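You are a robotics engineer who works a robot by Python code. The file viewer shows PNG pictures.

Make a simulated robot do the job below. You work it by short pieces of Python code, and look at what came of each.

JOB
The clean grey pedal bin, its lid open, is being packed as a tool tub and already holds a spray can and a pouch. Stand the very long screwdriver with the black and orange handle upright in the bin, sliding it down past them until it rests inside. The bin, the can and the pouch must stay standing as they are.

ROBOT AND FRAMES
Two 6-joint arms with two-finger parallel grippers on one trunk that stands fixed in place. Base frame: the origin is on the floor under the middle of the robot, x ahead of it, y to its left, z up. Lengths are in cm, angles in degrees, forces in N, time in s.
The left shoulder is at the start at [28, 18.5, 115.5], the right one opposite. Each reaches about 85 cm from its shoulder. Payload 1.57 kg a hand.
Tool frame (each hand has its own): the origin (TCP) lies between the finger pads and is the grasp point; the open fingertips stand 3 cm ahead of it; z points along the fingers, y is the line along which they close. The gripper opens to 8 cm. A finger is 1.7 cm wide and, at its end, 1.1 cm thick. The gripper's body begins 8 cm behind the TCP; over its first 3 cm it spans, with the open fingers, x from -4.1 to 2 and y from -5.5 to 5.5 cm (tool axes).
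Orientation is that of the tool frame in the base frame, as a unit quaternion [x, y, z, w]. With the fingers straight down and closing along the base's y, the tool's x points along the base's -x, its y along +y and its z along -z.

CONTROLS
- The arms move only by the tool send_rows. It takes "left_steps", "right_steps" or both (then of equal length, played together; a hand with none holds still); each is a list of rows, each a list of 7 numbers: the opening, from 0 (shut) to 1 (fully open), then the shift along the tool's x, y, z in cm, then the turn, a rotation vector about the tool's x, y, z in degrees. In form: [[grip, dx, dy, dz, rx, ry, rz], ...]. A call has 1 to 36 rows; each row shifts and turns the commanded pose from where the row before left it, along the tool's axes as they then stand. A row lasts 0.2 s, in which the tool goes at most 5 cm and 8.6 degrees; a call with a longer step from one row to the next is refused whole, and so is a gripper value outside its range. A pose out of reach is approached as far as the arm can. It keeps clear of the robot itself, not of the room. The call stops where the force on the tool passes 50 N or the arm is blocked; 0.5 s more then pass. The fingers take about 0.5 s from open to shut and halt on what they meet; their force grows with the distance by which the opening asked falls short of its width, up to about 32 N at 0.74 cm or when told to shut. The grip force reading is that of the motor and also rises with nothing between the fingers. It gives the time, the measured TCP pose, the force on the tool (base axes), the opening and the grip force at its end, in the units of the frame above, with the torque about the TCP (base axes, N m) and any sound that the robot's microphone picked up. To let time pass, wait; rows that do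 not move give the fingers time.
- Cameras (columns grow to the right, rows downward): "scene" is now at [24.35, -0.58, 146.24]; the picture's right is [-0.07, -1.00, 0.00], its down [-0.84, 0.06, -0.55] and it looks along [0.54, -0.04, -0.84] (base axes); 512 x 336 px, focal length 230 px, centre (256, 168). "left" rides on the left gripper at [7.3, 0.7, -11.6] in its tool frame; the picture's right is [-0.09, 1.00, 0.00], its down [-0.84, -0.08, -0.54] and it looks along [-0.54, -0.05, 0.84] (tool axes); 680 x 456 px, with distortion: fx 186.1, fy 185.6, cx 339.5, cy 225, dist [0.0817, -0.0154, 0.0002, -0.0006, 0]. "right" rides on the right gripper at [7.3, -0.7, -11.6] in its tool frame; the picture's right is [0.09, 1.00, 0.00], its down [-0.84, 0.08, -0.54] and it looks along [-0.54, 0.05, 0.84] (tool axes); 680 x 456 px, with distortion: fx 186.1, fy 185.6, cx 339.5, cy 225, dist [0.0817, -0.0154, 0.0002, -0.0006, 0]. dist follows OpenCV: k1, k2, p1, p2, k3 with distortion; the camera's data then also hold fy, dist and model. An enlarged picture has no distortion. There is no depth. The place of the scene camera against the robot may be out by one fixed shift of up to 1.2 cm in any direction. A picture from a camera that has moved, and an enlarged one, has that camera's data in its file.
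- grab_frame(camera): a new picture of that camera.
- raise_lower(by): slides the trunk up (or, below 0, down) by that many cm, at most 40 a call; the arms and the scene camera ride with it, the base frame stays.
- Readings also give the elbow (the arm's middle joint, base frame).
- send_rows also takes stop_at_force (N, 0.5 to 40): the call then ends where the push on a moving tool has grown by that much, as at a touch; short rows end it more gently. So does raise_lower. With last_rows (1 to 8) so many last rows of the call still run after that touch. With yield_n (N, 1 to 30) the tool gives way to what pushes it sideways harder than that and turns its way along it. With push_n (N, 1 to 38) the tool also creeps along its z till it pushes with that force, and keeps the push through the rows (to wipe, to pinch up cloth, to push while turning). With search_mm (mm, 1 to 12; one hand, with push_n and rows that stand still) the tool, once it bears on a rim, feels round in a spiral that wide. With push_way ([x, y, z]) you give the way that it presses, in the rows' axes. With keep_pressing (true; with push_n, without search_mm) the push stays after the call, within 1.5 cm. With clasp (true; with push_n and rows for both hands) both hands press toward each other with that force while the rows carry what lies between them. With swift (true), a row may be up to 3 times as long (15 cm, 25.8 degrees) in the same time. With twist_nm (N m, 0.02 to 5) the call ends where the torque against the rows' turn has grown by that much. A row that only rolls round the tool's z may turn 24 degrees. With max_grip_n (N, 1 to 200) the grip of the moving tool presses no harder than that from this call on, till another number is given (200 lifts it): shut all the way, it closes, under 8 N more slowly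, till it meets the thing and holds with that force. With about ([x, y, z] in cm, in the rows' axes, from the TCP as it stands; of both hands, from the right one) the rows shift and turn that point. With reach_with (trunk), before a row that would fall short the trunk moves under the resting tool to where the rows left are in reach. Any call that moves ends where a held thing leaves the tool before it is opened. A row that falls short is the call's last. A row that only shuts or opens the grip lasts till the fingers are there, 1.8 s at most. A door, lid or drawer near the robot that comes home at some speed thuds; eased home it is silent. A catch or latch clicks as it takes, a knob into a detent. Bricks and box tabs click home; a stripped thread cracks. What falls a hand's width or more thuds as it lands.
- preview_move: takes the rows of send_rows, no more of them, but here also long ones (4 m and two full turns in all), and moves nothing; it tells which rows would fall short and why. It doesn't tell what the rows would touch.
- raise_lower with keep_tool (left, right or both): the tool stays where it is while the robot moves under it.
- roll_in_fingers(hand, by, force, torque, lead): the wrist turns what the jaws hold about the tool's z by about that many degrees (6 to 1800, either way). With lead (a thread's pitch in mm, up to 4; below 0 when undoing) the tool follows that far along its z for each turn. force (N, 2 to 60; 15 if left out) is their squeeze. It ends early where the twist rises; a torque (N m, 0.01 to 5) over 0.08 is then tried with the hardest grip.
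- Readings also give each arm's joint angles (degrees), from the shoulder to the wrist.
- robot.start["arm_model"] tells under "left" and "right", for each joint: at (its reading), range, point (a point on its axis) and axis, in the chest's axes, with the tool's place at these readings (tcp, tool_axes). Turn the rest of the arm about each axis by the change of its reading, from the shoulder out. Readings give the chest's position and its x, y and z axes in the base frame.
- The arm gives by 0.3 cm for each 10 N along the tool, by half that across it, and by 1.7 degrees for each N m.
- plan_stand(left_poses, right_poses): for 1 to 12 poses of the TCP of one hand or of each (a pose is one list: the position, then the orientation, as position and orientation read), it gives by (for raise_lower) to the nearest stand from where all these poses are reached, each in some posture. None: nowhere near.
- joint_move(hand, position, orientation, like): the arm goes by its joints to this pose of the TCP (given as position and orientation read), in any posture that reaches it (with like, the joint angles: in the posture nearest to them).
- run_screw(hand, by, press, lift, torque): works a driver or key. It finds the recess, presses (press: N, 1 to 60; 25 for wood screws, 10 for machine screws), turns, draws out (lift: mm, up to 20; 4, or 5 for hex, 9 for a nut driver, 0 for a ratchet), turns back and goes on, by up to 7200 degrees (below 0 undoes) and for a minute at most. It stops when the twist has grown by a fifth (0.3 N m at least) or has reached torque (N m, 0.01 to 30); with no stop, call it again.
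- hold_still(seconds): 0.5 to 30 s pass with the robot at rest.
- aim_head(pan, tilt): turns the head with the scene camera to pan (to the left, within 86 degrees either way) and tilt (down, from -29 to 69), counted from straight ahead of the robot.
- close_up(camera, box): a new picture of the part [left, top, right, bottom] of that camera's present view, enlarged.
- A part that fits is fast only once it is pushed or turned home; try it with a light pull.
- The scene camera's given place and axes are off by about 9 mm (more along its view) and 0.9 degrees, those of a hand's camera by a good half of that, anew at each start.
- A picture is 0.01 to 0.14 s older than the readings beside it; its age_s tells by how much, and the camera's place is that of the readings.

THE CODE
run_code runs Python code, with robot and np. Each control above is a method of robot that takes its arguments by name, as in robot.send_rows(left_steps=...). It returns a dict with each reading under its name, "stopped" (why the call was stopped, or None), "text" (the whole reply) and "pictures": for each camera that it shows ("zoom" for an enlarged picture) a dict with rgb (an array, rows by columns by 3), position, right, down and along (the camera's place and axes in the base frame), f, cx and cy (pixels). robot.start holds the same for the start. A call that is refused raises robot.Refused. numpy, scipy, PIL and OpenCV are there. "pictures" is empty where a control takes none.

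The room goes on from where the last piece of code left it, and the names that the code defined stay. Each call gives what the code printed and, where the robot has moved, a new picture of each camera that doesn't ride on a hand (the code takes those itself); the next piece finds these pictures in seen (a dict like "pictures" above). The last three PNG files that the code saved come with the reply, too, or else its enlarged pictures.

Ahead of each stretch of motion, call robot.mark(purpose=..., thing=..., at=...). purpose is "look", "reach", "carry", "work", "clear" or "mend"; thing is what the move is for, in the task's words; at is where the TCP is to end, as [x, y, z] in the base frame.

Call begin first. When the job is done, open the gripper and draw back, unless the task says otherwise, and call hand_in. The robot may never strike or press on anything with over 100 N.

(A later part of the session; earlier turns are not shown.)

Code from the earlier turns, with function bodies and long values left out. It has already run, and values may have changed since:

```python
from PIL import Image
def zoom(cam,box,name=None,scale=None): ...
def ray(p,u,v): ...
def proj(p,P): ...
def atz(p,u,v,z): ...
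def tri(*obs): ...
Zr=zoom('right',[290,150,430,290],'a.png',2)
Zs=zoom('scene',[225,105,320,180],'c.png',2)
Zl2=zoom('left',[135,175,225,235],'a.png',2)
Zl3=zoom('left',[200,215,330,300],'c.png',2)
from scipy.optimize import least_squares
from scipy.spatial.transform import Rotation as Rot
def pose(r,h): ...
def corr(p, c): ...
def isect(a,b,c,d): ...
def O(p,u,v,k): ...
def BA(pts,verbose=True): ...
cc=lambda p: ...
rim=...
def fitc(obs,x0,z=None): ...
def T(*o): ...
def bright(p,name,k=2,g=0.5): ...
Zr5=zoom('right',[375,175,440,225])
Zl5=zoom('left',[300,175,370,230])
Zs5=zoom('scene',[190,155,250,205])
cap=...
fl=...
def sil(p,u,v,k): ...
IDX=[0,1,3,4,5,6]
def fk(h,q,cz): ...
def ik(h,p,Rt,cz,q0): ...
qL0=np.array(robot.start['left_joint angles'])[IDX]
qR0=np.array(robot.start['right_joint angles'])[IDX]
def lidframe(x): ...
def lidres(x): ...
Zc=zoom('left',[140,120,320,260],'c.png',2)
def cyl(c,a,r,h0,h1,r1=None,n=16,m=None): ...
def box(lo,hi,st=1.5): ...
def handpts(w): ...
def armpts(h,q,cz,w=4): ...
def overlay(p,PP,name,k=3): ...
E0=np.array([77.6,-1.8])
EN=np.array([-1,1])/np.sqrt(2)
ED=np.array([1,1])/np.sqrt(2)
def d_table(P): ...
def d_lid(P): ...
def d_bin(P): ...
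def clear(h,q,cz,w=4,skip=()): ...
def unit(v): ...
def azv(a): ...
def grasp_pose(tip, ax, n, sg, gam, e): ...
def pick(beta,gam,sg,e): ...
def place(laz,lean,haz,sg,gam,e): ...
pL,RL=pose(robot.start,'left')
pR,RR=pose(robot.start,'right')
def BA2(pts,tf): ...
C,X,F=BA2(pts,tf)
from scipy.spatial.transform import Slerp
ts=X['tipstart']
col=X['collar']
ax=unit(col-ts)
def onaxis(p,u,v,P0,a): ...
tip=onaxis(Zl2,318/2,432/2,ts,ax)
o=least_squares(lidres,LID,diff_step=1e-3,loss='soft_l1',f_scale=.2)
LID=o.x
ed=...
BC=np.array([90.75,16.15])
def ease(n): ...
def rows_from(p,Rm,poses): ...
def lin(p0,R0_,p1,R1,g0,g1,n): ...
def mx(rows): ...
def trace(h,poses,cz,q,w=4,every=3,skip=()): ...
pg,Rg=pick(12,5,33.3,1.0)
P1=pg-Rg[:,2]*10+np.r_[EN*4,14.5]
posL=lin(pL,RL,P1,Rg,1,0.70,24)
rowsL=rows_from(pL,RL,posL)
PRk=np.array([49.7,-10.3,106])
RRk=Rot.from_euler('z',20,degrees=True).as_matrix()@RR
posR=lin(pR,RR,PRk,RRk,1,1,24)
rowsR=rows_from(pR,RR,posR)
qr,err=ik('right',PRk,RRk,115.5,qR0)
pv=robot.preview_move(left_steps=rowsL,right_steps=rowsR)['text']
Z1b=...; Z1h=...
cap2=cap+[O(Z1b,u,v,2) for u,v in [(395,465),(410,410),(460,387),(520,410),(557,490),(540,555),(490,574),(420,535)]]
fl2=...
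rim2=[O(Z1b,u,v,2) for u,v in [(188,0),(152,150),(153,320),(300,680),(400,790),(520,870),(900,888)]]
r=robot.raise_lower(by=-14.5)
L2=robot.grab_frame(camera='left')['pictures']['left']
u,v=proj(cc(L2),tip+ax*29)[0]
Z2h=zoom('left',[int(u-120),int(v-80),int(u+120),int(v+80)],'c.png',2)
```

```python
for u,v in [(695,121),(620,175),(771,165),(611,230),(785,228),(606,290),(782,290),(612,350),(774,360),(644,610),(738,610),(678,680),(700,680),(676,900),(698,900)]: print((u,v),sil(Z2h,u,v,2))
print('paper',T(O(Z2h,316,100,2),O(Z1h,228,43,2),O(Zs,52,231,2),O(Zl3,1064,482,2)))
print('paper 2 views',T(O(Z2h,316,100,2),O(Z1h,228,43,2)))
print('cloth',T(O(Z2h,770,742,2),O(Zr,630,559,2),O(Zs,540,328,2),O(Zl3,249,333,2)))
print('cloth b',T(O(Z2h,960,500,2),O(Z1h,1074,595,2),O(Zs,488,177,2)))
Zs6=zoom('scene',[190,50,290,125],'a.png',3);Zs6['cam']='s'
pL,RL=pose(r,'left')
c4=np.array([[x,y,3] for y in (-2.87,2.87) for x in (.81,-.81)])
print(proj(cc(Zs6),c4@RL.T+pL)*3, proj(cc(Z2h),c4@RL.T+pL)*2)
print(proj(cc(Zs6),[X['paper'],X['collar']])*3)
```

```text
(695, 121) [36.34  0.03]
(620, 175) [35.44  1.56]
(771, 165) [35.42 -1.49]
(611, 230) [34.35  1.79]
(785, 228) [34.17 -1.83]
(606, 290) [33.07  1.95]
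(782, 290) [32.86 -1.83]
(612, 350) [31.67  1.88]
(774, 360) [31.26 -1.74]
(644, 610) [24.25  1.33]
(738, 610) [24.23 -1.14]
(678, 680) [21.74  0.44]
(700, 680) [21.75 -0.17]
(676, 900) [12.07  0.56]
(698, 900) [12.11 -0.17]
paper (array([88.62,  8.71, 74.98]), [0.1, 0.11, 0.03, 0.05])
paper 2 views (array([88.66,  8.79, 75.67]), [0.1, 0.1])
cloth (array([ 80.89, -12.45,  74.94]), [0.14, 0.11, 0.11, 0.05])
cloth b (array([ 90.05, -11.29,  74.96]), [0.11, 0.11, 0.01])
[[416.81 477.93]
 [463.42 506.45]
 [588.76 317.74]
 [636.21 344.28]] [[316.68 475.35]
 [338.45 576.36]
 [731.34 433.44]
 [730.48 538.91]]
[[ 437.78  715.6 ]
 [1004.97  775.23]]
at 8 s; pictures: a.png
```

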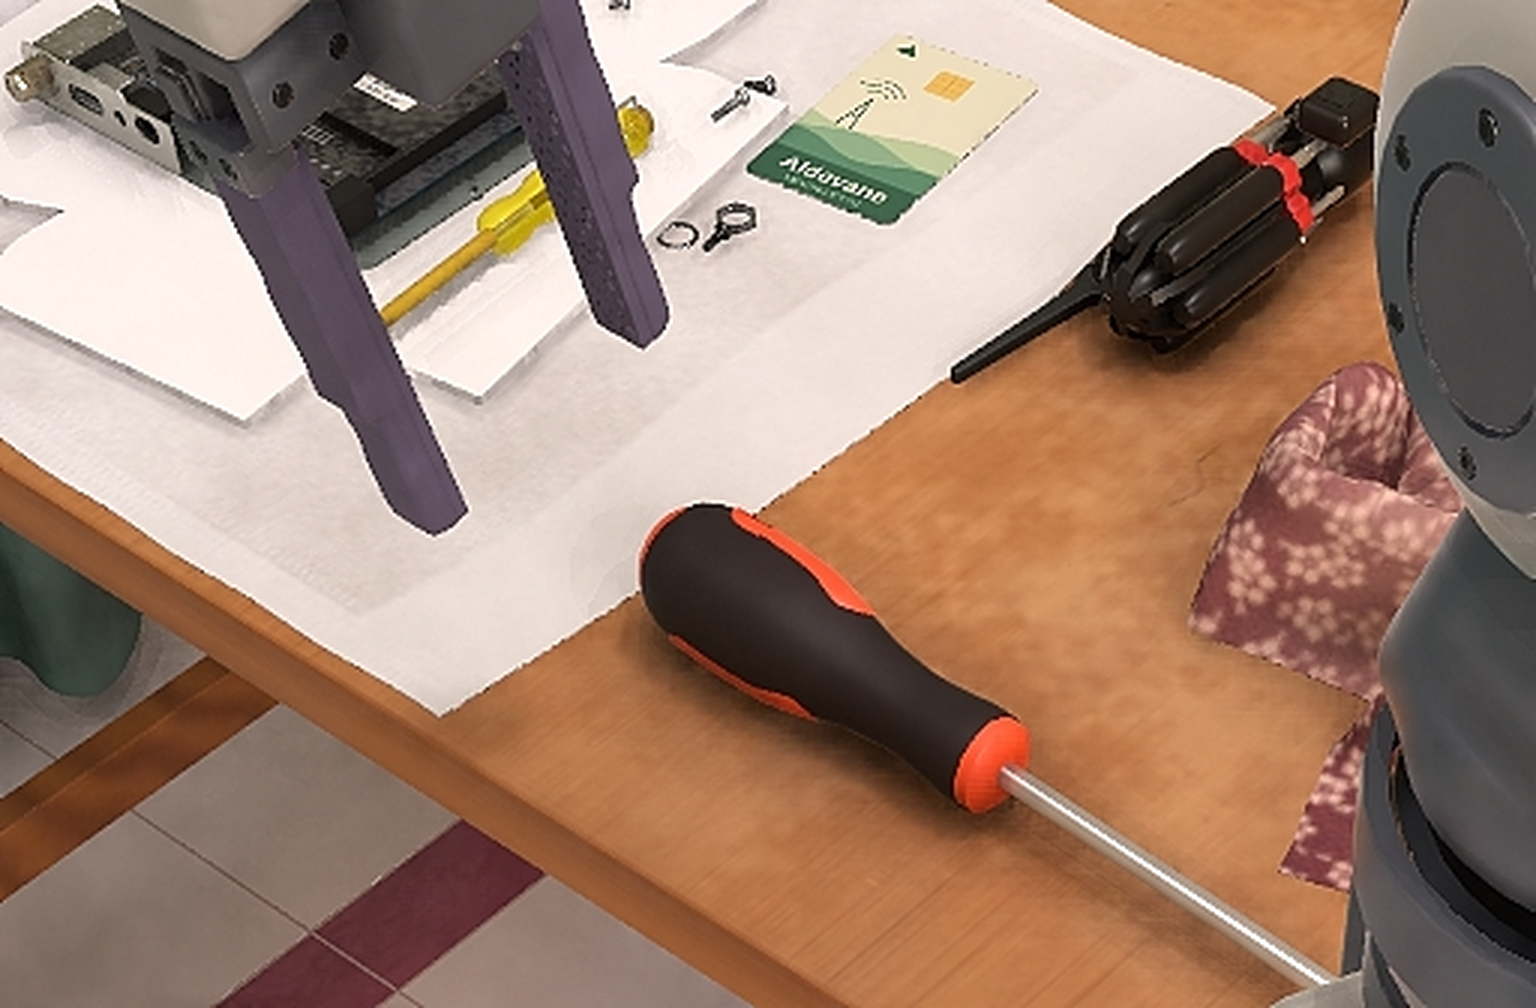

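```python
pg,Rg=pick(11.5,4.5,33.1,0.95)
hp=handpts(4.8)['finger']@Rg.T+pg;print('lowest finger corner',hp[:,2].min())
def bez(P,t):
    P=[np.array(p,float) for p in P]
    while len(P)>1: P=[a+(b-a)*t for a,b in zip(P[:-1],P[1:])]
    return P[0]
sl=Slerp([0,1],Rot.from_matrix([RL,Rg]))
tt=ease(10)
pos=[(bez([pL,pg-Rg[:,2]*8,pg-Rg[:,2]*4,pg],t),sl(min(1,t)).as_matrix(),0.61) for t in tt]
for p_,R_,g in pos: print(Rg.T@(p_-pg))
rows=rows_from(pL,RL,pos);pv=robot.preview_move(left_steps=rows)['text'];print(pv)
if 'every row is in reach' in pv:
    robot.mark(purpose='reach',thing='very long screwdriver',at=[float(v) for v in pg])
    r=robot.send_rows(left_steps=rows);print(r['text']);print(pg)
    L3=robot.grab_frame(camera='left')['pictures']['left'];L3['cam']='l'
    Z3h=zoom('left',[240,140,450,280],'c.png',2);Z3h['cam']='l'
    Zs7=zoom('scene',[215,70,275,115],'a.png',3);Zs7['cam']='s'
```

```text
lowest finger corner 74.89830107941546
[ -0.06  -3.76 -10.79]
[ -0.04  -2.91 -10.03]
[-0.03 -1.84 -8.76]
[-0.02 -1.04 -7.35]
[-0.01 -0.51 -5.88]
[-0.   -0.2  -4.35]
[-0.   -0.05 -2.79]
[-0.   -0.   -1.28]
[-0.   -0.   -0.32]
[0. 0. 0.]
every row is in reach
time: 10.1
left_position: [89.95, 0.8, 78.6]
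left_orientation: [0.929, 0.357, 0.016, 0.101]
left_force: [-1.1, 1.6, 4.8]
left_torque: [0.16, 0.14, 0.0]
left_grip_width: 4.92
left_finger_force: 0.2
left_joint angles: [-13.0, 74.0, 0.0, 34.8, 9.5, 63.4, -128.8]
left_elbow: [59.44, 11.22, 106.98]
right_position: [49.79, -10.31, 91.5]
right_orientation: [-0.171, 0.985, -0.001, 0.0]
right_force: [-1.0, 0.0, -0.3]
right_torque: [-0.01, 0.02, 0.02]
right_grip_width: 7.99
right_finger_force: 0.0
right_joint angles: [-20.9, -2.8, 0.0, 143.0, -0.4, 39.9, 1.4]
right_elbow: [29.69, -17.71, 134.29]
left joints allow a turn about the tool's z of: [40.0, -300.0]
trunk travel left (down, up): [-60.5, 38.5]
chest position: [28.02, -0.11, 101.09]
chest axes: [[1.0, 0.0, 0.0002], [0.0, 1.0, 0.0], [-0.0002, 0.0, 1.0]]
head pan, tilt: [-4.1, 56.9]
[89.99  0.71 78.57]
at 10 s; pictures: scene, c.png, a.png
```

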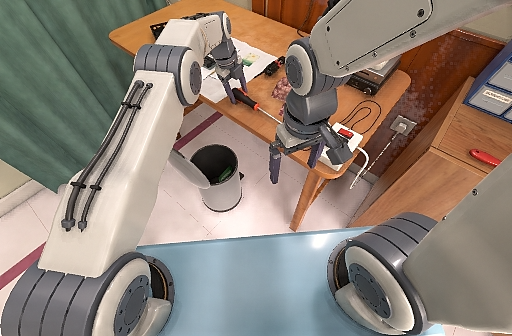

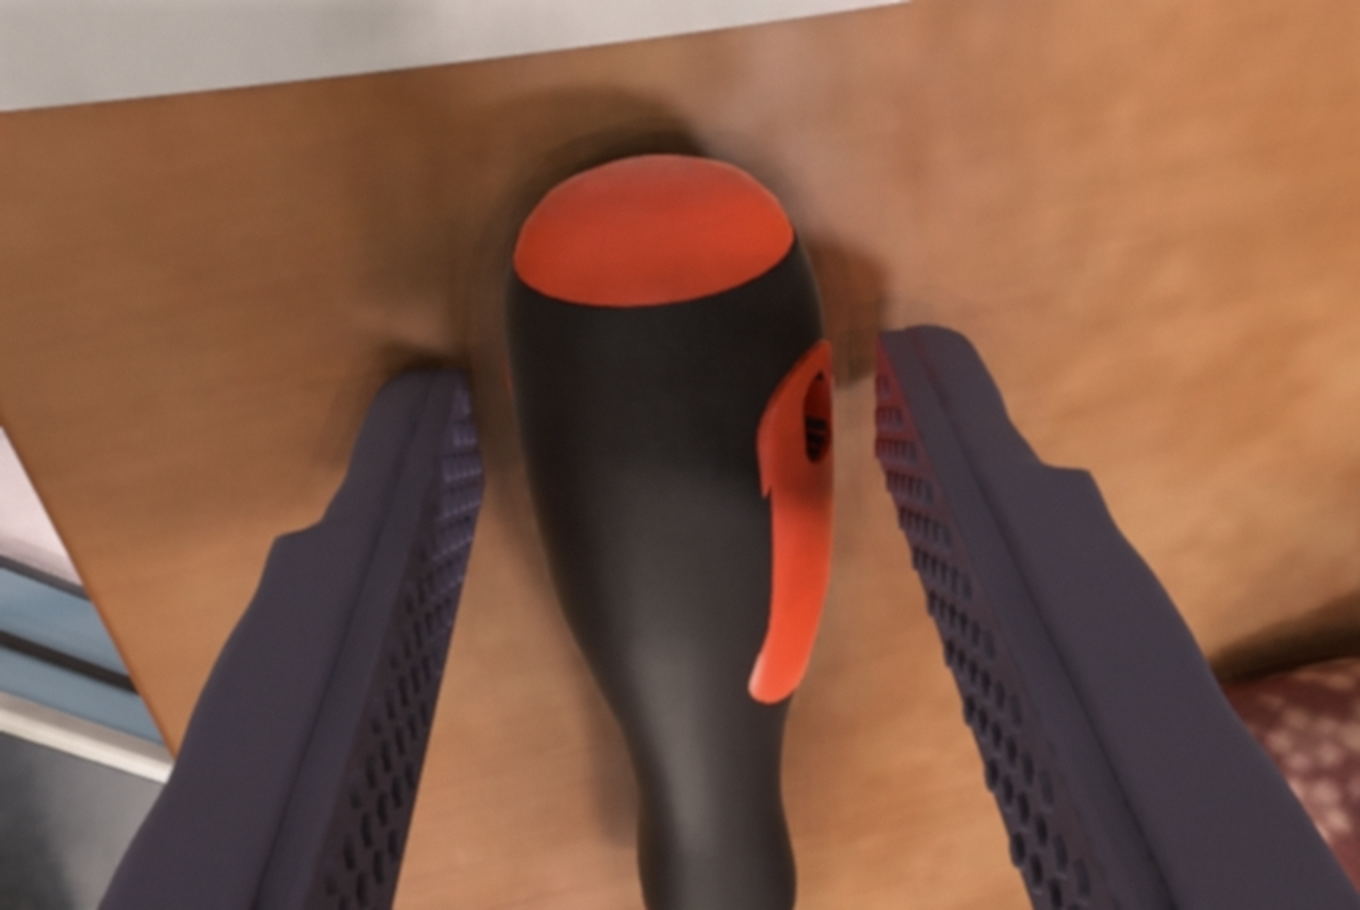

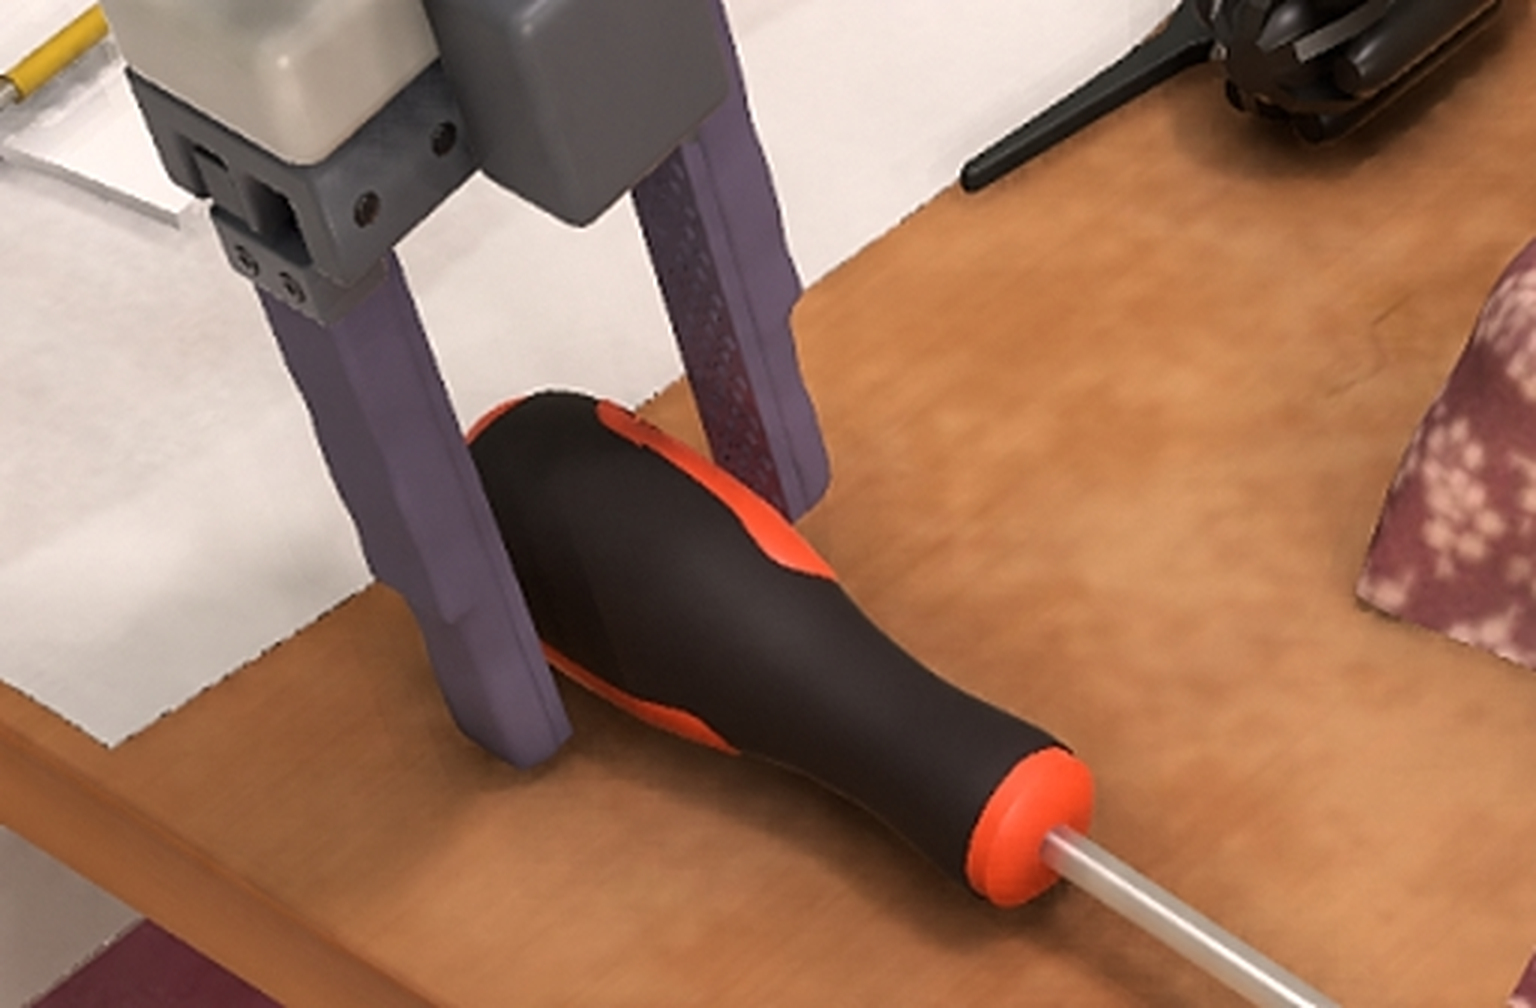

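```python
robot.mark(purpose='reach',thing='very long screwdriver',at=[float(v) for v in pg])
r=robot.send_rows(left_steps=[[0,0,0,0,0,0,0]]);print({k:r[k] for k in ('left_position','left_force','left_torque','left_grip_width','left_finger_force','stopped')})
pG,RG=pose(r,'left')
Z4h=zoom('left',[240,140,450,340],'b.png',2);Z4h['cam']='l'
if 3.0<r['left_grip_width']<4.2:
    P2=pG+np.r_[EN*2.0+ED*0.5,7]
    pos=[(bez([pG,pG+np.r_[ED*0.4,4],P2],t),RG,0) for t in ease(8)]
    rows=rows_from(pG,RG,pos);print(robot.preview_move(left_steps=rows)['text'])
    robot.mark(purpose='carry',thing='very long screwdriver',at=[float(v) for v in P2])
    r=robot.send_rows(left_steps=rows);print(r['text'])
    Z5h=zoom('left',[240,140,450,340],'c.png',2);Z5h['cam']='l'
    R1=robot.grab_frame(camera='right')['pictures']['right'];R1['cam']='r'
    Image.fromarray(R1['rgb']).resize((1360,912),Image.LANCZOS).save('a.png')
```

```text
{'left_position': [90.1, 0.68, 78.61], 'left_force': [-0.9, 1.5, 4.2], 'left_torque': [0.0, 0.01, -0.01], 'left_grip_width': 3.42, 'left_finger_force': 32.1, 'stopped': None}
every row is in reach
time: 13.1
left_position: [88.93, 2.57, 85.33]
left_orientation: [0.928, 0.358, 0.015, 0.101]
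left_force: [-0.1, 0.0, -2.5]
left_torque: [0.08, -0.13, 0.0]
left_grip_width: 3.42
left_finger_force: 31.9
left_joint angles: [-11.5, 63.7, 0.0, 43.1, 9.6, 65.7, -129.7]
left_elbow: [58.43, 12.14, 112.48]
right_position: [49.81, -10.32, 91.47]
right_orientation: [-0.171, 0.985, -0.001, -0.001]
right_force: [-0.2, -0.6, 0.1]
right_torque: [0.0, 0.04, -0.01]
right_grip_width: 7.99
right_finger_force: 0.0
right_joint angles: [-20.9, -2.8, 0.0, 143.0, -0.4, 39.9, 1.4]
right_elbow: [29.69, -17.71, 134.29]
left joints allow a turn about the tool's z of: [40.0, -300.0]
trunk travel left (down, up): [-60.5, 38.5]
chest position: [28.05, -0.11, 101.06]
chest axes: [[1.0, 0.0, -0.0001], [0.0, 1.0, 0.0], [0.0001, 0.0, 1.0]]
head pan, tilt: [-4.1, 56.9]
at 13 s; pictures: scene, b.png, c.png, a.png
```

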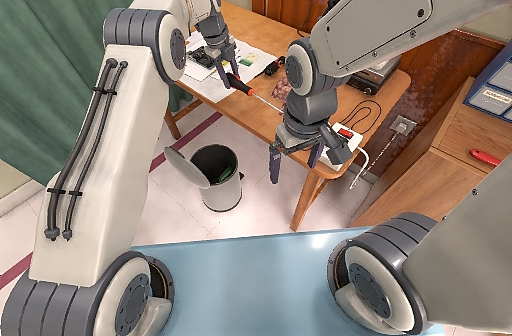

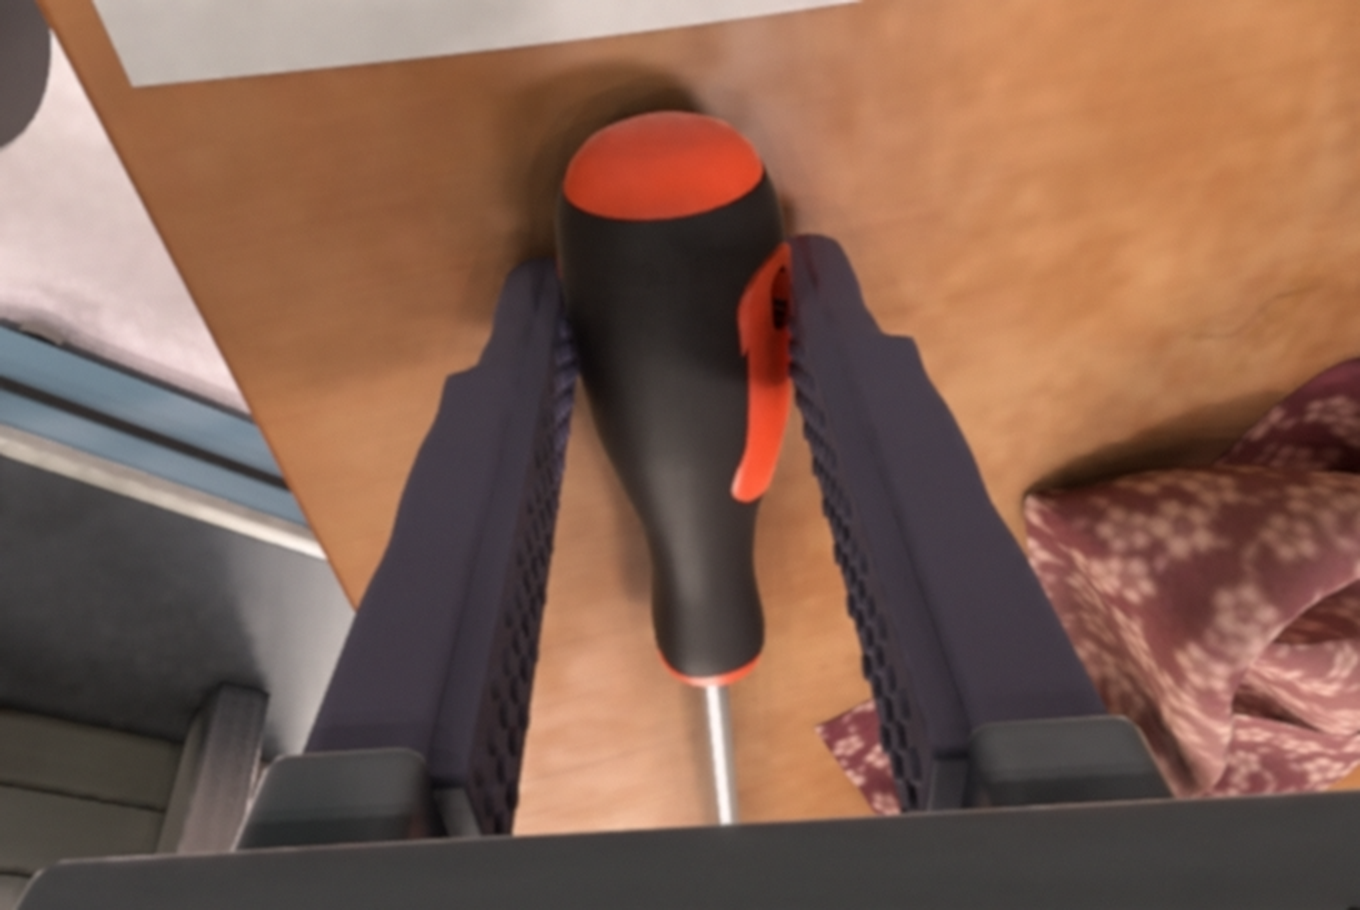

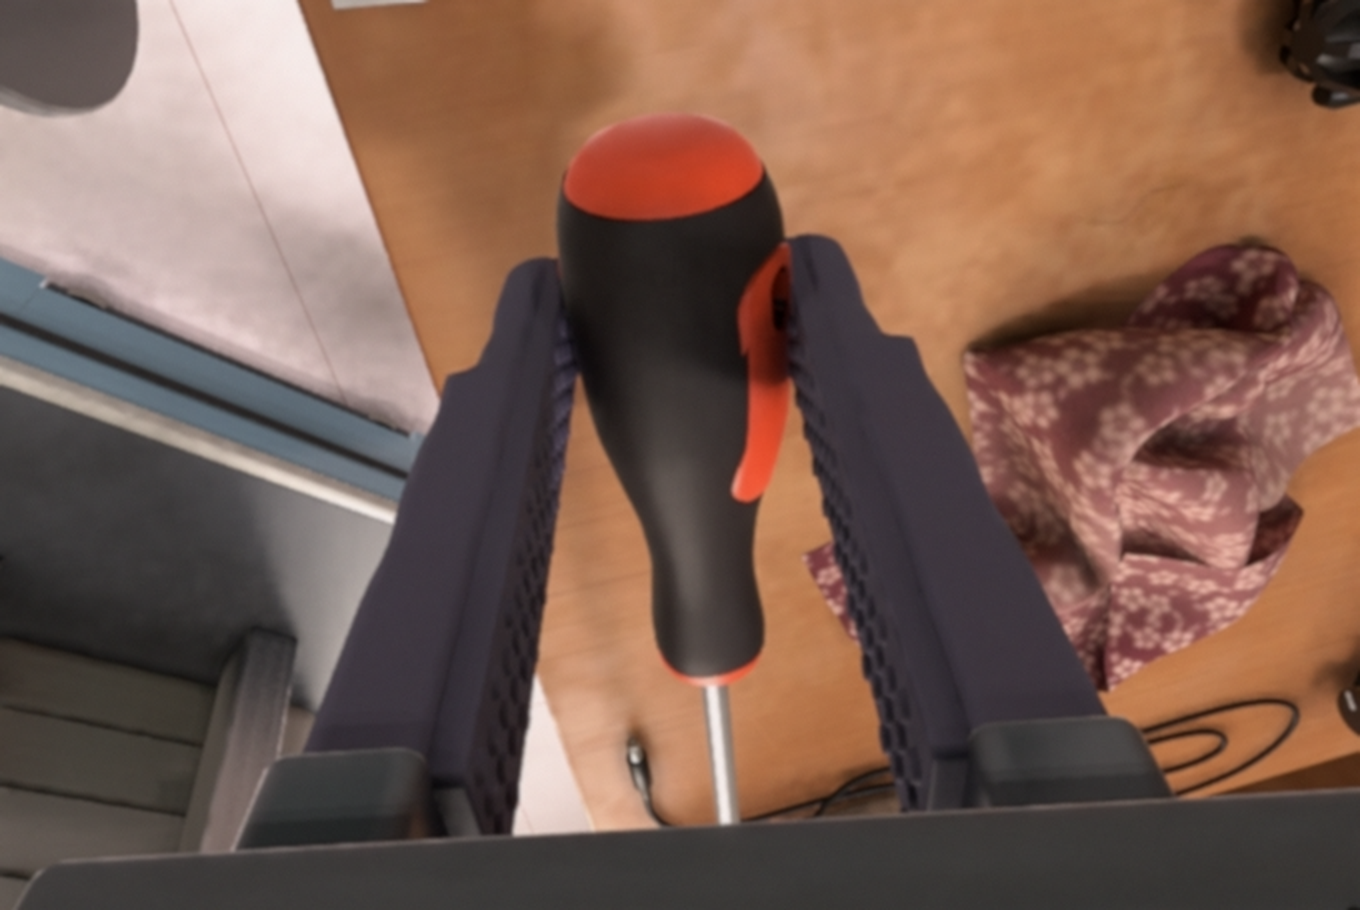

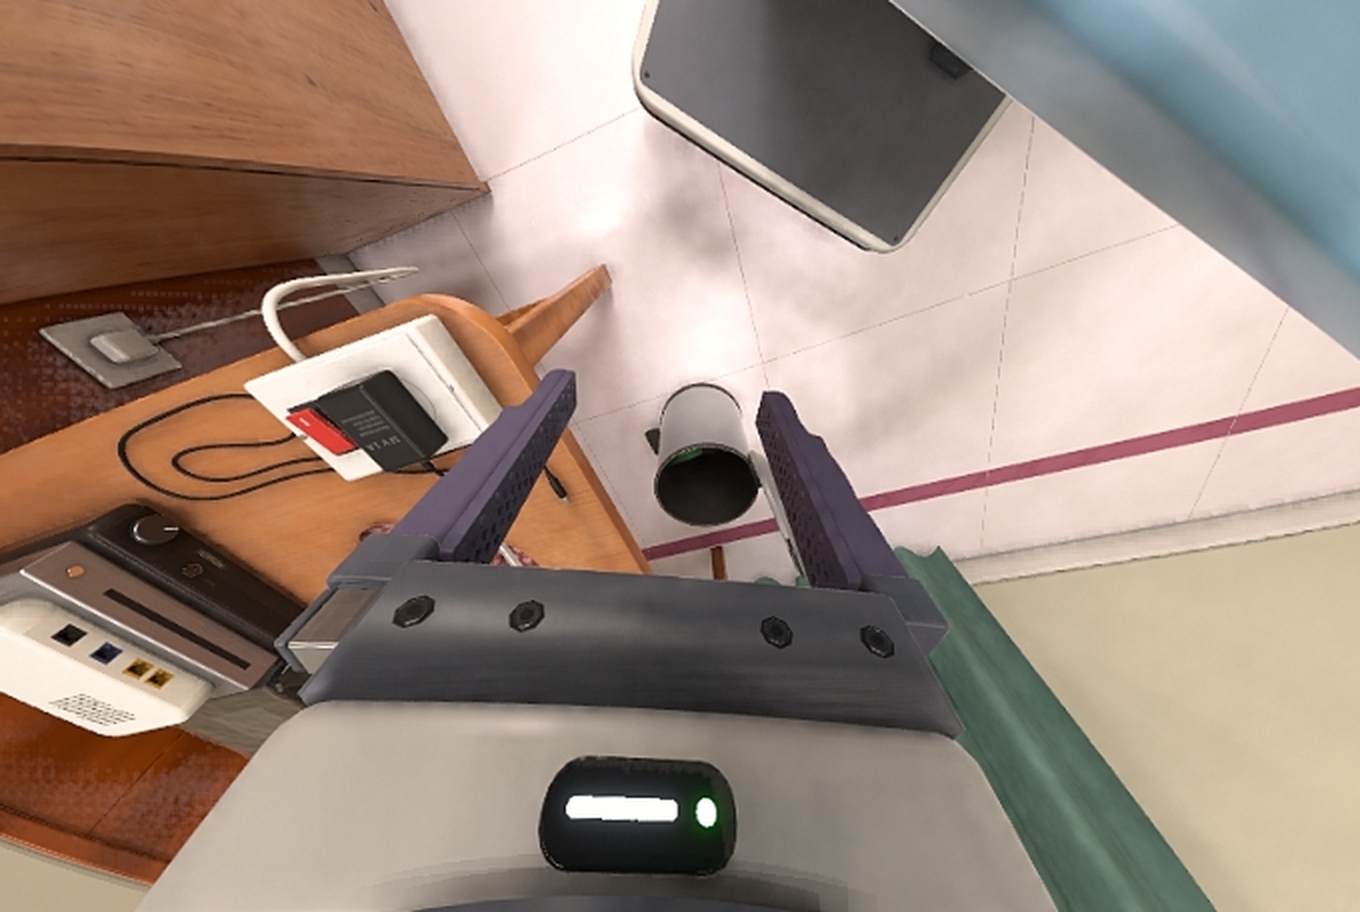

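```python
BC=np.array([90.95,16.2]);E0=np.array([77.6,-1.8])+EN*0.4
tip_t=RG.T@(tip-pG);ax_t=RG.T@ax;print(tip_t,ax_t)
CAN=np.array([86.0,21.07]);PA=np.array([91.55,15.95]);PB=np.array([99.7,8.8])
def d_cont(P):
    Q=np.c_[np.linalg.norm(P[:,:2]-CAN,axis=1)-2.65,P[:,2]-18.2];d1=np.linalg.norm(np.maximum(Q,0),axis=1)+np.minimum(Q.max(1),0)
    u=PB-PA;t=np.clip((P[:,:2]-PA)@u/(u@u),0,1);Q=np.c_[np.linalg.norm(P[:,:2]-PA-np.outer(t,u),axis=1)-2.0*np.sqrt(np.maximum(0,1-(2*t-1)**2)),P[:,2]-18.7];d2=np.linalg.norm(np.maximum(Q,0),axis=1)+np.minimum(Q.max(1),0)
    return np.minimum(d1,d2)
def hold_pose(t,a,haz):
    # tool pose that puts the tip at t, the axis along a, and the hand toward azimuth haz
    n=azv(haz);n=unit(n-a*(n@a));nt=np.array([0,0,1.]);nt=unit(nt-ax_t*(nt@ax_t))
    Rm=np.c_[a,np.cross(n,a),n]@np.c_[ax_t,np.cross(nt,ax_t),nt].T
    return t-Rm@tip_t,Rm
def lean(az,deg): return azv(az)*np.sin(np.radians(deg))+np.array([0,0,np.cos(np.radians(deg))])
SS=np.linspace(0,36.5,38);RS=np.interp(SS,[0,24,24.1,28,33,36.5],[.3,.3,1.25,1.1,1.85,1.0])
def sdclear(p,Rm):
    P=(tip_t+np.outer(SS,ax_t))@Rm.T+p
    return {k:round(float((f(P)-RS).min()),1) for k,f in (('table',d_table),('lid',d_lid),('bin',d_bin),('cont',d_cont))}
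def tr2(poses,cz,q,every=2):
    for i,(p,Rm,g) in enumerate(poses):
        q,err=ik('left',p,Rm,cz,q)
        if i%every==0 or i==len(poses)-1: print(i,p.round(1),'tip',(p+Rm@tip_t).round(1),q.round(0),round(err,2),list(clear('left',q,cz,3.5).values()),list(sdclear(p,Rm).values()))
    return q
p2,R2=pose(r,'left');q2=np.array(r['left_joint angles'])[IDX]
for lat,alo,haz,ln,zt in [(4.5,4,38,5,26),(4,4,35,8,26),(3.5,4,35,8,27),(4.5,3.5,40,10,27),(4.5,4,42,8,28)]:
    t=np.r_[BC+EN*lat+ED*alo,zt+40];pH,RH=hold_pose(t,lean(haz+10,ln),haz)
    qH,err=ik('left',pH,RH,101,[-10,60,70,-100,50,-50])
    cl=[clear('left',qH,cz,3.5) for cz in np.arange(101,60,-2)];sc=[sdclear(pH-[0,0,dz],RH) for dz in np.arange(0,41,2)]
    print((lat,alo,haz,ln,zt),pH,qH.round(0),round(err,2),{k:min(c[k] for c in cl) for k in cl[0]},{k:min(c[k] for c in sc) for k in sc[0]})
for d,ln in [(2,12.2),(2.3,11.6),(3,10.5)]:
  for haz in (50,55,60):
    t=np.r_[BC+azv(haz-3)[:2]*d,1.8];pF,RF=hold_pose(t,lean(haz+4,ln),haz);qF,err=ik('left',pF,RF,61,[-13,90,40,-88,60,-52])
    print(d,haz,pF,qF.round(0),round(err,2),clear('left',qF,61,4.8,skip=('finger',)),round(d_bin(armpts('left',qF,61,4.8)['finger']).min(),2),sdclear(pF,RF))
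```

```text
[-33.06  -0.06   4.6 ] [ 1.   -0.   -0.08]
(4.5, 4, 38, 5, 26) [90.98 23.03 99.37] [ -11.   42.   97. -117.   57.  -35.] 0.0 {'table': (3.2, 'body'), 'lid': (1.6, 'body'), 'bin': (22.3, 'body')} {'table': 5.8, 'lid': 7.7, 'bin': 4.7, 'cont': 7.8}
(4, 4, 35, 8, 26) [92.6  23.89 99.28] [  -9.   42.   95. -119.   50.  -36.] 0.0 {'table': (3.1, 'body'), 'lid': (1.7, 'body'), 'bin': (22.6, 'body')} {'table': 5.1, 'lid': 8.2, 'bin': 4.6, 'cont': 7.8}
(3.5, 4, 35, 8, 27) [ 92.96  23.54 100.28] [  -9.   42.   94. -118.   50.  -38.] 0.0 {'table': (2.6, 'body'), 'lid': (2.3, 'body'), 'bin': (23.7, 'body')} {'table': 4.6, 'lid': 8.7, 'bin': 5.1, 'cont': 8.9}
(4.5, 3.5, 40, 10, 27) [ 92.46  24.92 100.17] [  -9.   42.   91. -110.   50.  -43.] 0.0 {'table': (3.2, 'body'), 'lid': (2.0, 'body'), 'bin': (23.8, 'body')} {'table': 6.1, 'lid': 7.7, 'bin': 4.5, 'cont': 8.7}
(4.5, 4, 42, 8, 28) [ 91.99  24.43 101.28] [ -10.   42.   91. -108.   54.  -44.] 0.0 {'table': (2.9, 'body'), 'lid': (2.5, 'body'), 'bin': (24.6, 'body')} {'table': 6.2, 'lid': 7.7, 'bin': 4.5, 'cont': 9.7}
2 50 [95.22 21.75 34.8 ] [-14.  84.  55. -99.  60. -42.] 0.0 {'table': (14.7, 'fore'), 'lid': (3.4, 'fore'), 'bin': (2.0, 'body')} 0.86 {'table': 26.5, 'lid': 10.4, 'bin': 0.7, 'cont': 1.6}
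2 55 [94.72 22.11 34.8 ] [-14.  87.  49. -93.  64. -46.] 0.0 {'table': (14.8, 'fore'), 'lid': (3.8, 'fore'), 'bin': (2.0, 'body')} 0.86 {'table': 26.7, 'lid': 9.6, 'bin': 0.7, 'cont': 1.6}
2 60 [94.19 22.41 34.8 ] [-15.  90.  41. -87.  68. -51.] 0.0 {'table': (15.0, 'fore'), 'lid': (4.0, 'fore'), 'bin': (1.8, 'wrist')} 0.86 {'table': 27.0, 'lid': 8.9, 'bin': 0.7, 'cont': 1.7}
2.3 50 [95.23 21.69 34.85] [-14.  84.  54. -99.  61. -42.] 0.0 {'table': (14.8, 'fore'), 'lid': (3.5, 'fore'), 'bin': (1.9, 'body')} 0.96 {'table': 26.4, 'lid': 10.4, 'bin': 0.8, 'cont': 1.9}
2.3 55 [94.73 22.05 34.85] [-15.  87.  48. -93.  64. -46.] 0.0 {'table': (14.9, 'fore'), 'lid': (3.9, 'fore'), 'bin': (1.9, 'body')} 0.96 {'table': 26.6, 'lid': 9.7, 'bin': 0.8, 'cont': 1.9}
2.3 60 [94.21 22.35 34.85] [-15.  90.  41. -87.  68. -51.] 0.0 {'table': (15.1, 'fore'), 'lid': (4.1, 'fore'), 'bin': (1.7, 'wrist')} 0.96 {'table': 26.9, 'lid': 8.9, 'bin': 0.8, 'cont': 2.0}
3 50 [95.33 21.69 34.94] [ -14.   85.   54. -100.   62.  -42.] 0.0 {'table': (15.0, 'fore'), 'lid': (3.6, 'fore'), 'bin': (1.6, 'body')} 0.92 {'table': 26.2, 'lid': 10.5, 'bin': 0.8, 'cont': 2.5}
3 55 [94.83 22.05 34.94] [-15.  88.  47. -94.  65. -46.] 0.0 {'table': (15.1, 'fore'), 'lid': (3.9, 'fore'), 'bin': (1.5, 'wrist')} 0.92 {'table': 26.5, 'lid': 9.7, 'bin': 0.8, 'cont': 2.6}
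3 60 [94.31 22.37 34.94] [-15.  91.  39. -88.  69. -51.] 0.0 {'table': (15.4, 'cam'), 'lid': (4.1, 'fore'), 'bin': (1.4, 'wrist')} 0.92 {'table': 26.7, 'lid': 8.9, 'bin': 0.8, 'cont': 2.7}
at 13 s; pictures: none, as the robot has not moved
```

```python
for lat,alo,haz,ln,zt in [(5,4,40,8,30),(5,4,43,8,30),(5.3,4,44,8,31),(5.5,3,42,10,31),(5,3.5,42,6,31)]:
    t=np.r_[BC+EN*lat+ED*alo,zt+40];pH,RH=hold_pose(t,lean(haz+10,ln),haz)
    qH,err=ik('left',pH,RH,101,[-10,60,70,-100,50,-50])
    cl=[clear('left',qH,cz,3.5) for cz in np.arange(101,60,-2)];sc=[sdclear(pH-[0,0,dz],RH) for dz in np.arange(0,41,2)]
    print((lat,alo,haz,ln,zt),pH,qH.round(0),round(err,2),{k:min(c[k] for c in cl) for k in cl[0]},{k:min(c[k] for c in sc) for k in sc[0]})
t=np.r_[BC+EN*5+ED*3.7,71];pH,RH=hold_pose(t,lean(52,8),42)
sl=Slerp([0,1],Rot.from_matrix([R2,RH]));N=26
posA=[(bez([p2,p2+np.r_[EN*8,8],pH+np.r_[EN*2-ED*5,-2],pH],t),sl(min(1,t**1.25)).as_matrix(),0) for t in ease(N)]
rowsA=rows_from(p2,R2,posA);print(mx(rowsA));qH=tr2(posA,101.06,q2)
# distance between the arms and from the screwdriver to the right hand
from scipy.spatial import cKDTree
RP=cKDTree(np.concatenate(list(armpts('right',np.array(r['right_joint angles'])[IDX],101.06,8).values())))
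q=q2;dm=[]
for p_,R_,g in posA:
    q,_=ik('left',p_,R_,101.06,q);dm.append((RP.query(np.concatenate(list(armpts('left',q,101.06,3.5).values())))[0].min(),RP.query((tip_t+np.outer(SS,ax_t))@R_.T+p_)[0].min()))
print(np.min(dm,0));print(robot.preview_move(left_steps=rowsA)['text'])
```

```text
(5, 4, 40, 8, 30) [ 91.71  24.73 103.28] [  -9.   38.   93. -110.   52.  -45.] 0.0 {'table': (3.6, 'body'), 'lid': (2.5, 'body'), 'bin': (26.6, 'body')} {'table': 6.5, 'lid': 7.2, 'bin': 4.4, 'cont': 11.6}
(5, 4, 43, 8, 30) [ 91.6   24.81 103.28] [ -10.   39.   91. -106.   54.  -48.] 0.0 {'table': (3.3, 'body'), 'lid': (2.7, 'body'), 'bin': (26.6, 'body')} {'table': 6.7, 'lid': 7.2, 'bin': 4.3, 'cont': 11.6}
(5.3, 4, 44, 8, 31) [ 91.35  25.04 104.28] [ -10.   39.   90. -104.   54.  -49.] 0.0 {'table': (3.5, 'body'), 'lid': (3.1, 'body'), 'bin': (27.6, 'body')} {'table': 7.1, 'lid': 6.9, 'bin': 4.2, 'cont': 12.6}
(5.5, 3, 42, 10, 31) [ 91.29  25.34 104.17] [  -9.   37.   92. -104.   51.  -50.] 0.0 {'table': (4.0, 'body'), 'lid': (2.9, 'body'), 'bin': (27.8, 'body')} {'table': 7.3, 'lid': 6.6, 'bin': 4.6, 'cont': 12.5}
(5, 3.5, 42, 6, 31) [ 90.57  23.51 104.35] [ -12.   38.   94. -108.   56.  -46.] 0.0 {'table': (3.2, 'body'), 'lid': (3.2, 'body'), 'bin': (27.4, 'body')} {'table': 6.5, 'lid': 7.2, 'bin': 4.9, 'cont': 12.6}
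(np.float64(1.837345579788591), np.float64(4.872038100625791))
0 [88.9  2.6 85.4] tip [ 64.7 -20.2  82.3] [ -11.   63.   44.   10.   65. -130.] 0.0 [(7.4, 'finger'), (30.5, 'finger'), (47.7, 'finger')] [7.1, 31.6, 47.4, 63.7]
2 [88.4  3.2 86.2] tip [ 64.3 -19.6  82.4] [ -11.   60.   49.    9.   63. -130.] 0.0 [(8.2, 'finger'), (30.6, 'finger'), (48.5, 'finger')] [7.6, 31.7, 48.1, 64.4]
4 [87.5  4.5 87.7] tip [ 63.8 -18.3  82.1] [ -11.   55.   57.    6.   58. -129.] 0.0 [(9.7, 'finger'), (30.9, 'finger'), (50.0, 'finger')] [7.3, 31.9, 49.6, 65.8]
6 [86.6  6.6 90. ] tip [ 63.6 -15.9  81.1] [ -11.   48.   66.   -0.   53. -126.] 0.0 [(12.0, 'finger'), (31.5, 'finger'), (52.3, 'finger')] [6.3, 32.3, 51.1, 67.9]
8 [86.1  9.3 92.5] tip [ 64.3 -12.5  79.6] [ -11.   42.   74.   -8.   48. -122.] 0.0 [(14.8, 'finger'), (32.4, 'finger'), (54.8, 'finger')] [5.0, 32.9, 51.4, 69.6]
10 [85.9 12.1 94.8] tip [65.8 -8.5 77.9] [ -11.   37.   80.  -19.   44. -115.] 0.0 [(17.6, 'finger'), (33.7, 'finger'), (57.4, 'finger')] [4.3, 32.6, 49.0, 67.9]
12 [86.2 14.9 97.1] tip [68.3 -3.9 76.1] [ -11.   34.   84.  -31.   41. -106.] 0.0 [(20.0, 'finger'), (35.2, 'finger'), (59.8, 'finger')] [4.7, 29.8, 45.2, 64.0]
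14 [86.8 17.6 99.1] tip [71.5  1.2 74.4] [-11.  31.  88. -46.  39. -95.] 0.0 [(22.4, 'finger'), (37.0, 'finger'), (62.0, 'finger')] [5.7, 25.0, 41.6, 60.0]
16 [ 87.7  20.1 100.9] tip [75.5  6.6 72.9] [-11.  31.  90. -63.  39. -82.] 0.0 [(24.5, 'finger'), (39.0, 'finger'), (64.0, 'finger')] [6.7, 20.0, 38.8, 56.4]
18 [ 88.8  22.2 102.4] tip [80.1 12.2 71.7] [-10.  32.  92. -80.  41. -68.] 0.0 [(26.4, 'finger'), (40.9, 'finger'), (65.8, 'finger')] [7.4, 16.0, 37.2, 53.8]
20 [ 90.   23.6 103.5] tip [84.8 17.3 71.1] [-10.  34.  93. -94.  46. -57.] 0.0 [(27.8, 'finger'), (42.7, 'finger'), (67.3, 'finger')] [7.7, 14.1, 37.0, 52.6]
22 [ 90.9  24.3 104. ] tip [88.1 20.6 71. ] [ -10.   36.   92. -102.   50.  -51.] 0.0 [(28.2, 'body'), (42.4, 'body'), (67.9, 'body')] [7.7, 14.1, 37.0, 52.3]
24 [ 91.4  24.5 104.3] tip [89.8 22.2 71. ] [ -10.   38.   92. -105.   53.  -48.] 0.0 [(27.8, 'body'), (42.2, 'body'), (67.7, 'body')] [7.6, 14.4, 36.9, 52.4]
25 [ 91.4  24.6 104.3] tip [90.  22.4 71. ] [ -10.   38.   91. -106.   53.  -48.] 0.0 [(27.8, 'body'), (42.2, 'body'), (67.6, 'body')] [7.6, 14.5, 36.9, 52.4]
[11.89 13.37]
every row is in reach
at 13 s; pictures: scene
```

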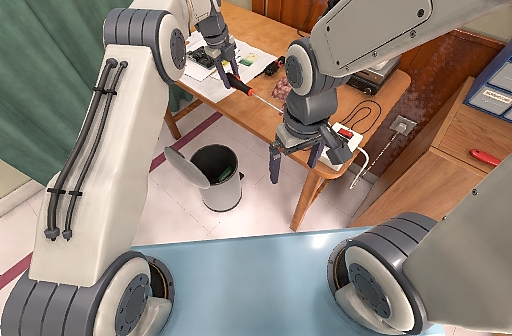

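```python
robot.mark(purpose='carry',thing='very long screwdriver',at=[float(v) for v in pH])
r=robot.send_rows(left_steps=rowsA,right_steps=None) if False else robot.send_rows(left_steps=rowsA)
print(r['text']);print(pH,Rot.from_matrix(RH).as_quat())
p3,R3=pose(r,'left')
Z6h=zoom('left',[240,140,450,340],'c.png',2);Z6h['cam']='l'
S3=robot.grab_frame(camera='scene')['pictures']['scene'];S3['cam']='s'
P=(tip_t+np.outer([0,12,24.1,36.5],ax_t))@R3.T+p3;uv=proj(cc(S3),P);print(P,uv)
u,v=uv[[0,3]].mean(0)
Zs8=zoom('scene',[int(u-75),int(max(0,v-50)),int(u+75),int(max(0,v-50))+100],'a.png',3);Zs8['cam']='s';print(proj(cc(Zs8),P)*3)
R2p=robot.grab_frame(camera='right')['pictures']['right'];R2p['cam']='r';print(proj(cc(R2p),P))
```

```text
time: 18.5
left_position: [91.53, 24.48, 104.41]
left_orientation: [0.725, 0.283, 0.59, -0.215]
left_force: [-0.1, 1.5, -1.1]
left_torque: [-0.01, 0.0, -0.01]
left_grip_width: 3.42
left_finger_force: 31.9
left_joint angles: [-10.5, 37.9, 0.0, 91.4, -105.8, 53.3, -48.3]
left_elbow: [50.7, 14.12, 124.65]
right_position: [49.86, -10.22, 91.54]
right_orientation: [-0.171, 0.985, -0.001, -0.001]
right_force: [-0.1, 0.0, 0.0]
right_torque: [-0.03, -0.02, -0.01]
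right_grip_width: 7.99
right_finger_force: 0.1
right_joint angles: [-20.9, -2.8, 0.0, 143.0, -0.4, 39.9, 1.4]
right_elbow: [29.69, -17.71, 134.29]
left joints allow a turn about the tool's z of: [120.0, -220.0]
trunk travel left (down, up): [-60.5, 38.5]
chest position: [28.06, -0.11, 101.06]
chest axes: [[1.0, 0.0, -0.0002], [0.0, 1.0, 0.0], [0.0002, 0.0, 1.0]]
head pan, tilt: [-4.0, 56.9]
[ 91.43  24.57 104.28] [ 0.72  0.29  0.59 -0.22]
[[ 90.12  22.32  71.13]
 [ 91.15  23.61  83.01]
 [ 92.2   24.91  95.  ]
 [ 93.27  26.25 107.28]] [[180.01 111.08]
 [165.82  81.91]
 [147.34  43.93]
 [121.81  -8.55]]
[[1070.45 1109.42]
 [ 927.38  815.32]
 [ 741.1   432.4 ]
 [ 483.73  -96.66]]
[[379.05 324.38]
 [389.85 376.04]
 [406.72 456.78]
 [432.87 586.43]]
at 18 s; pictures: scene, c.png, a.png
```

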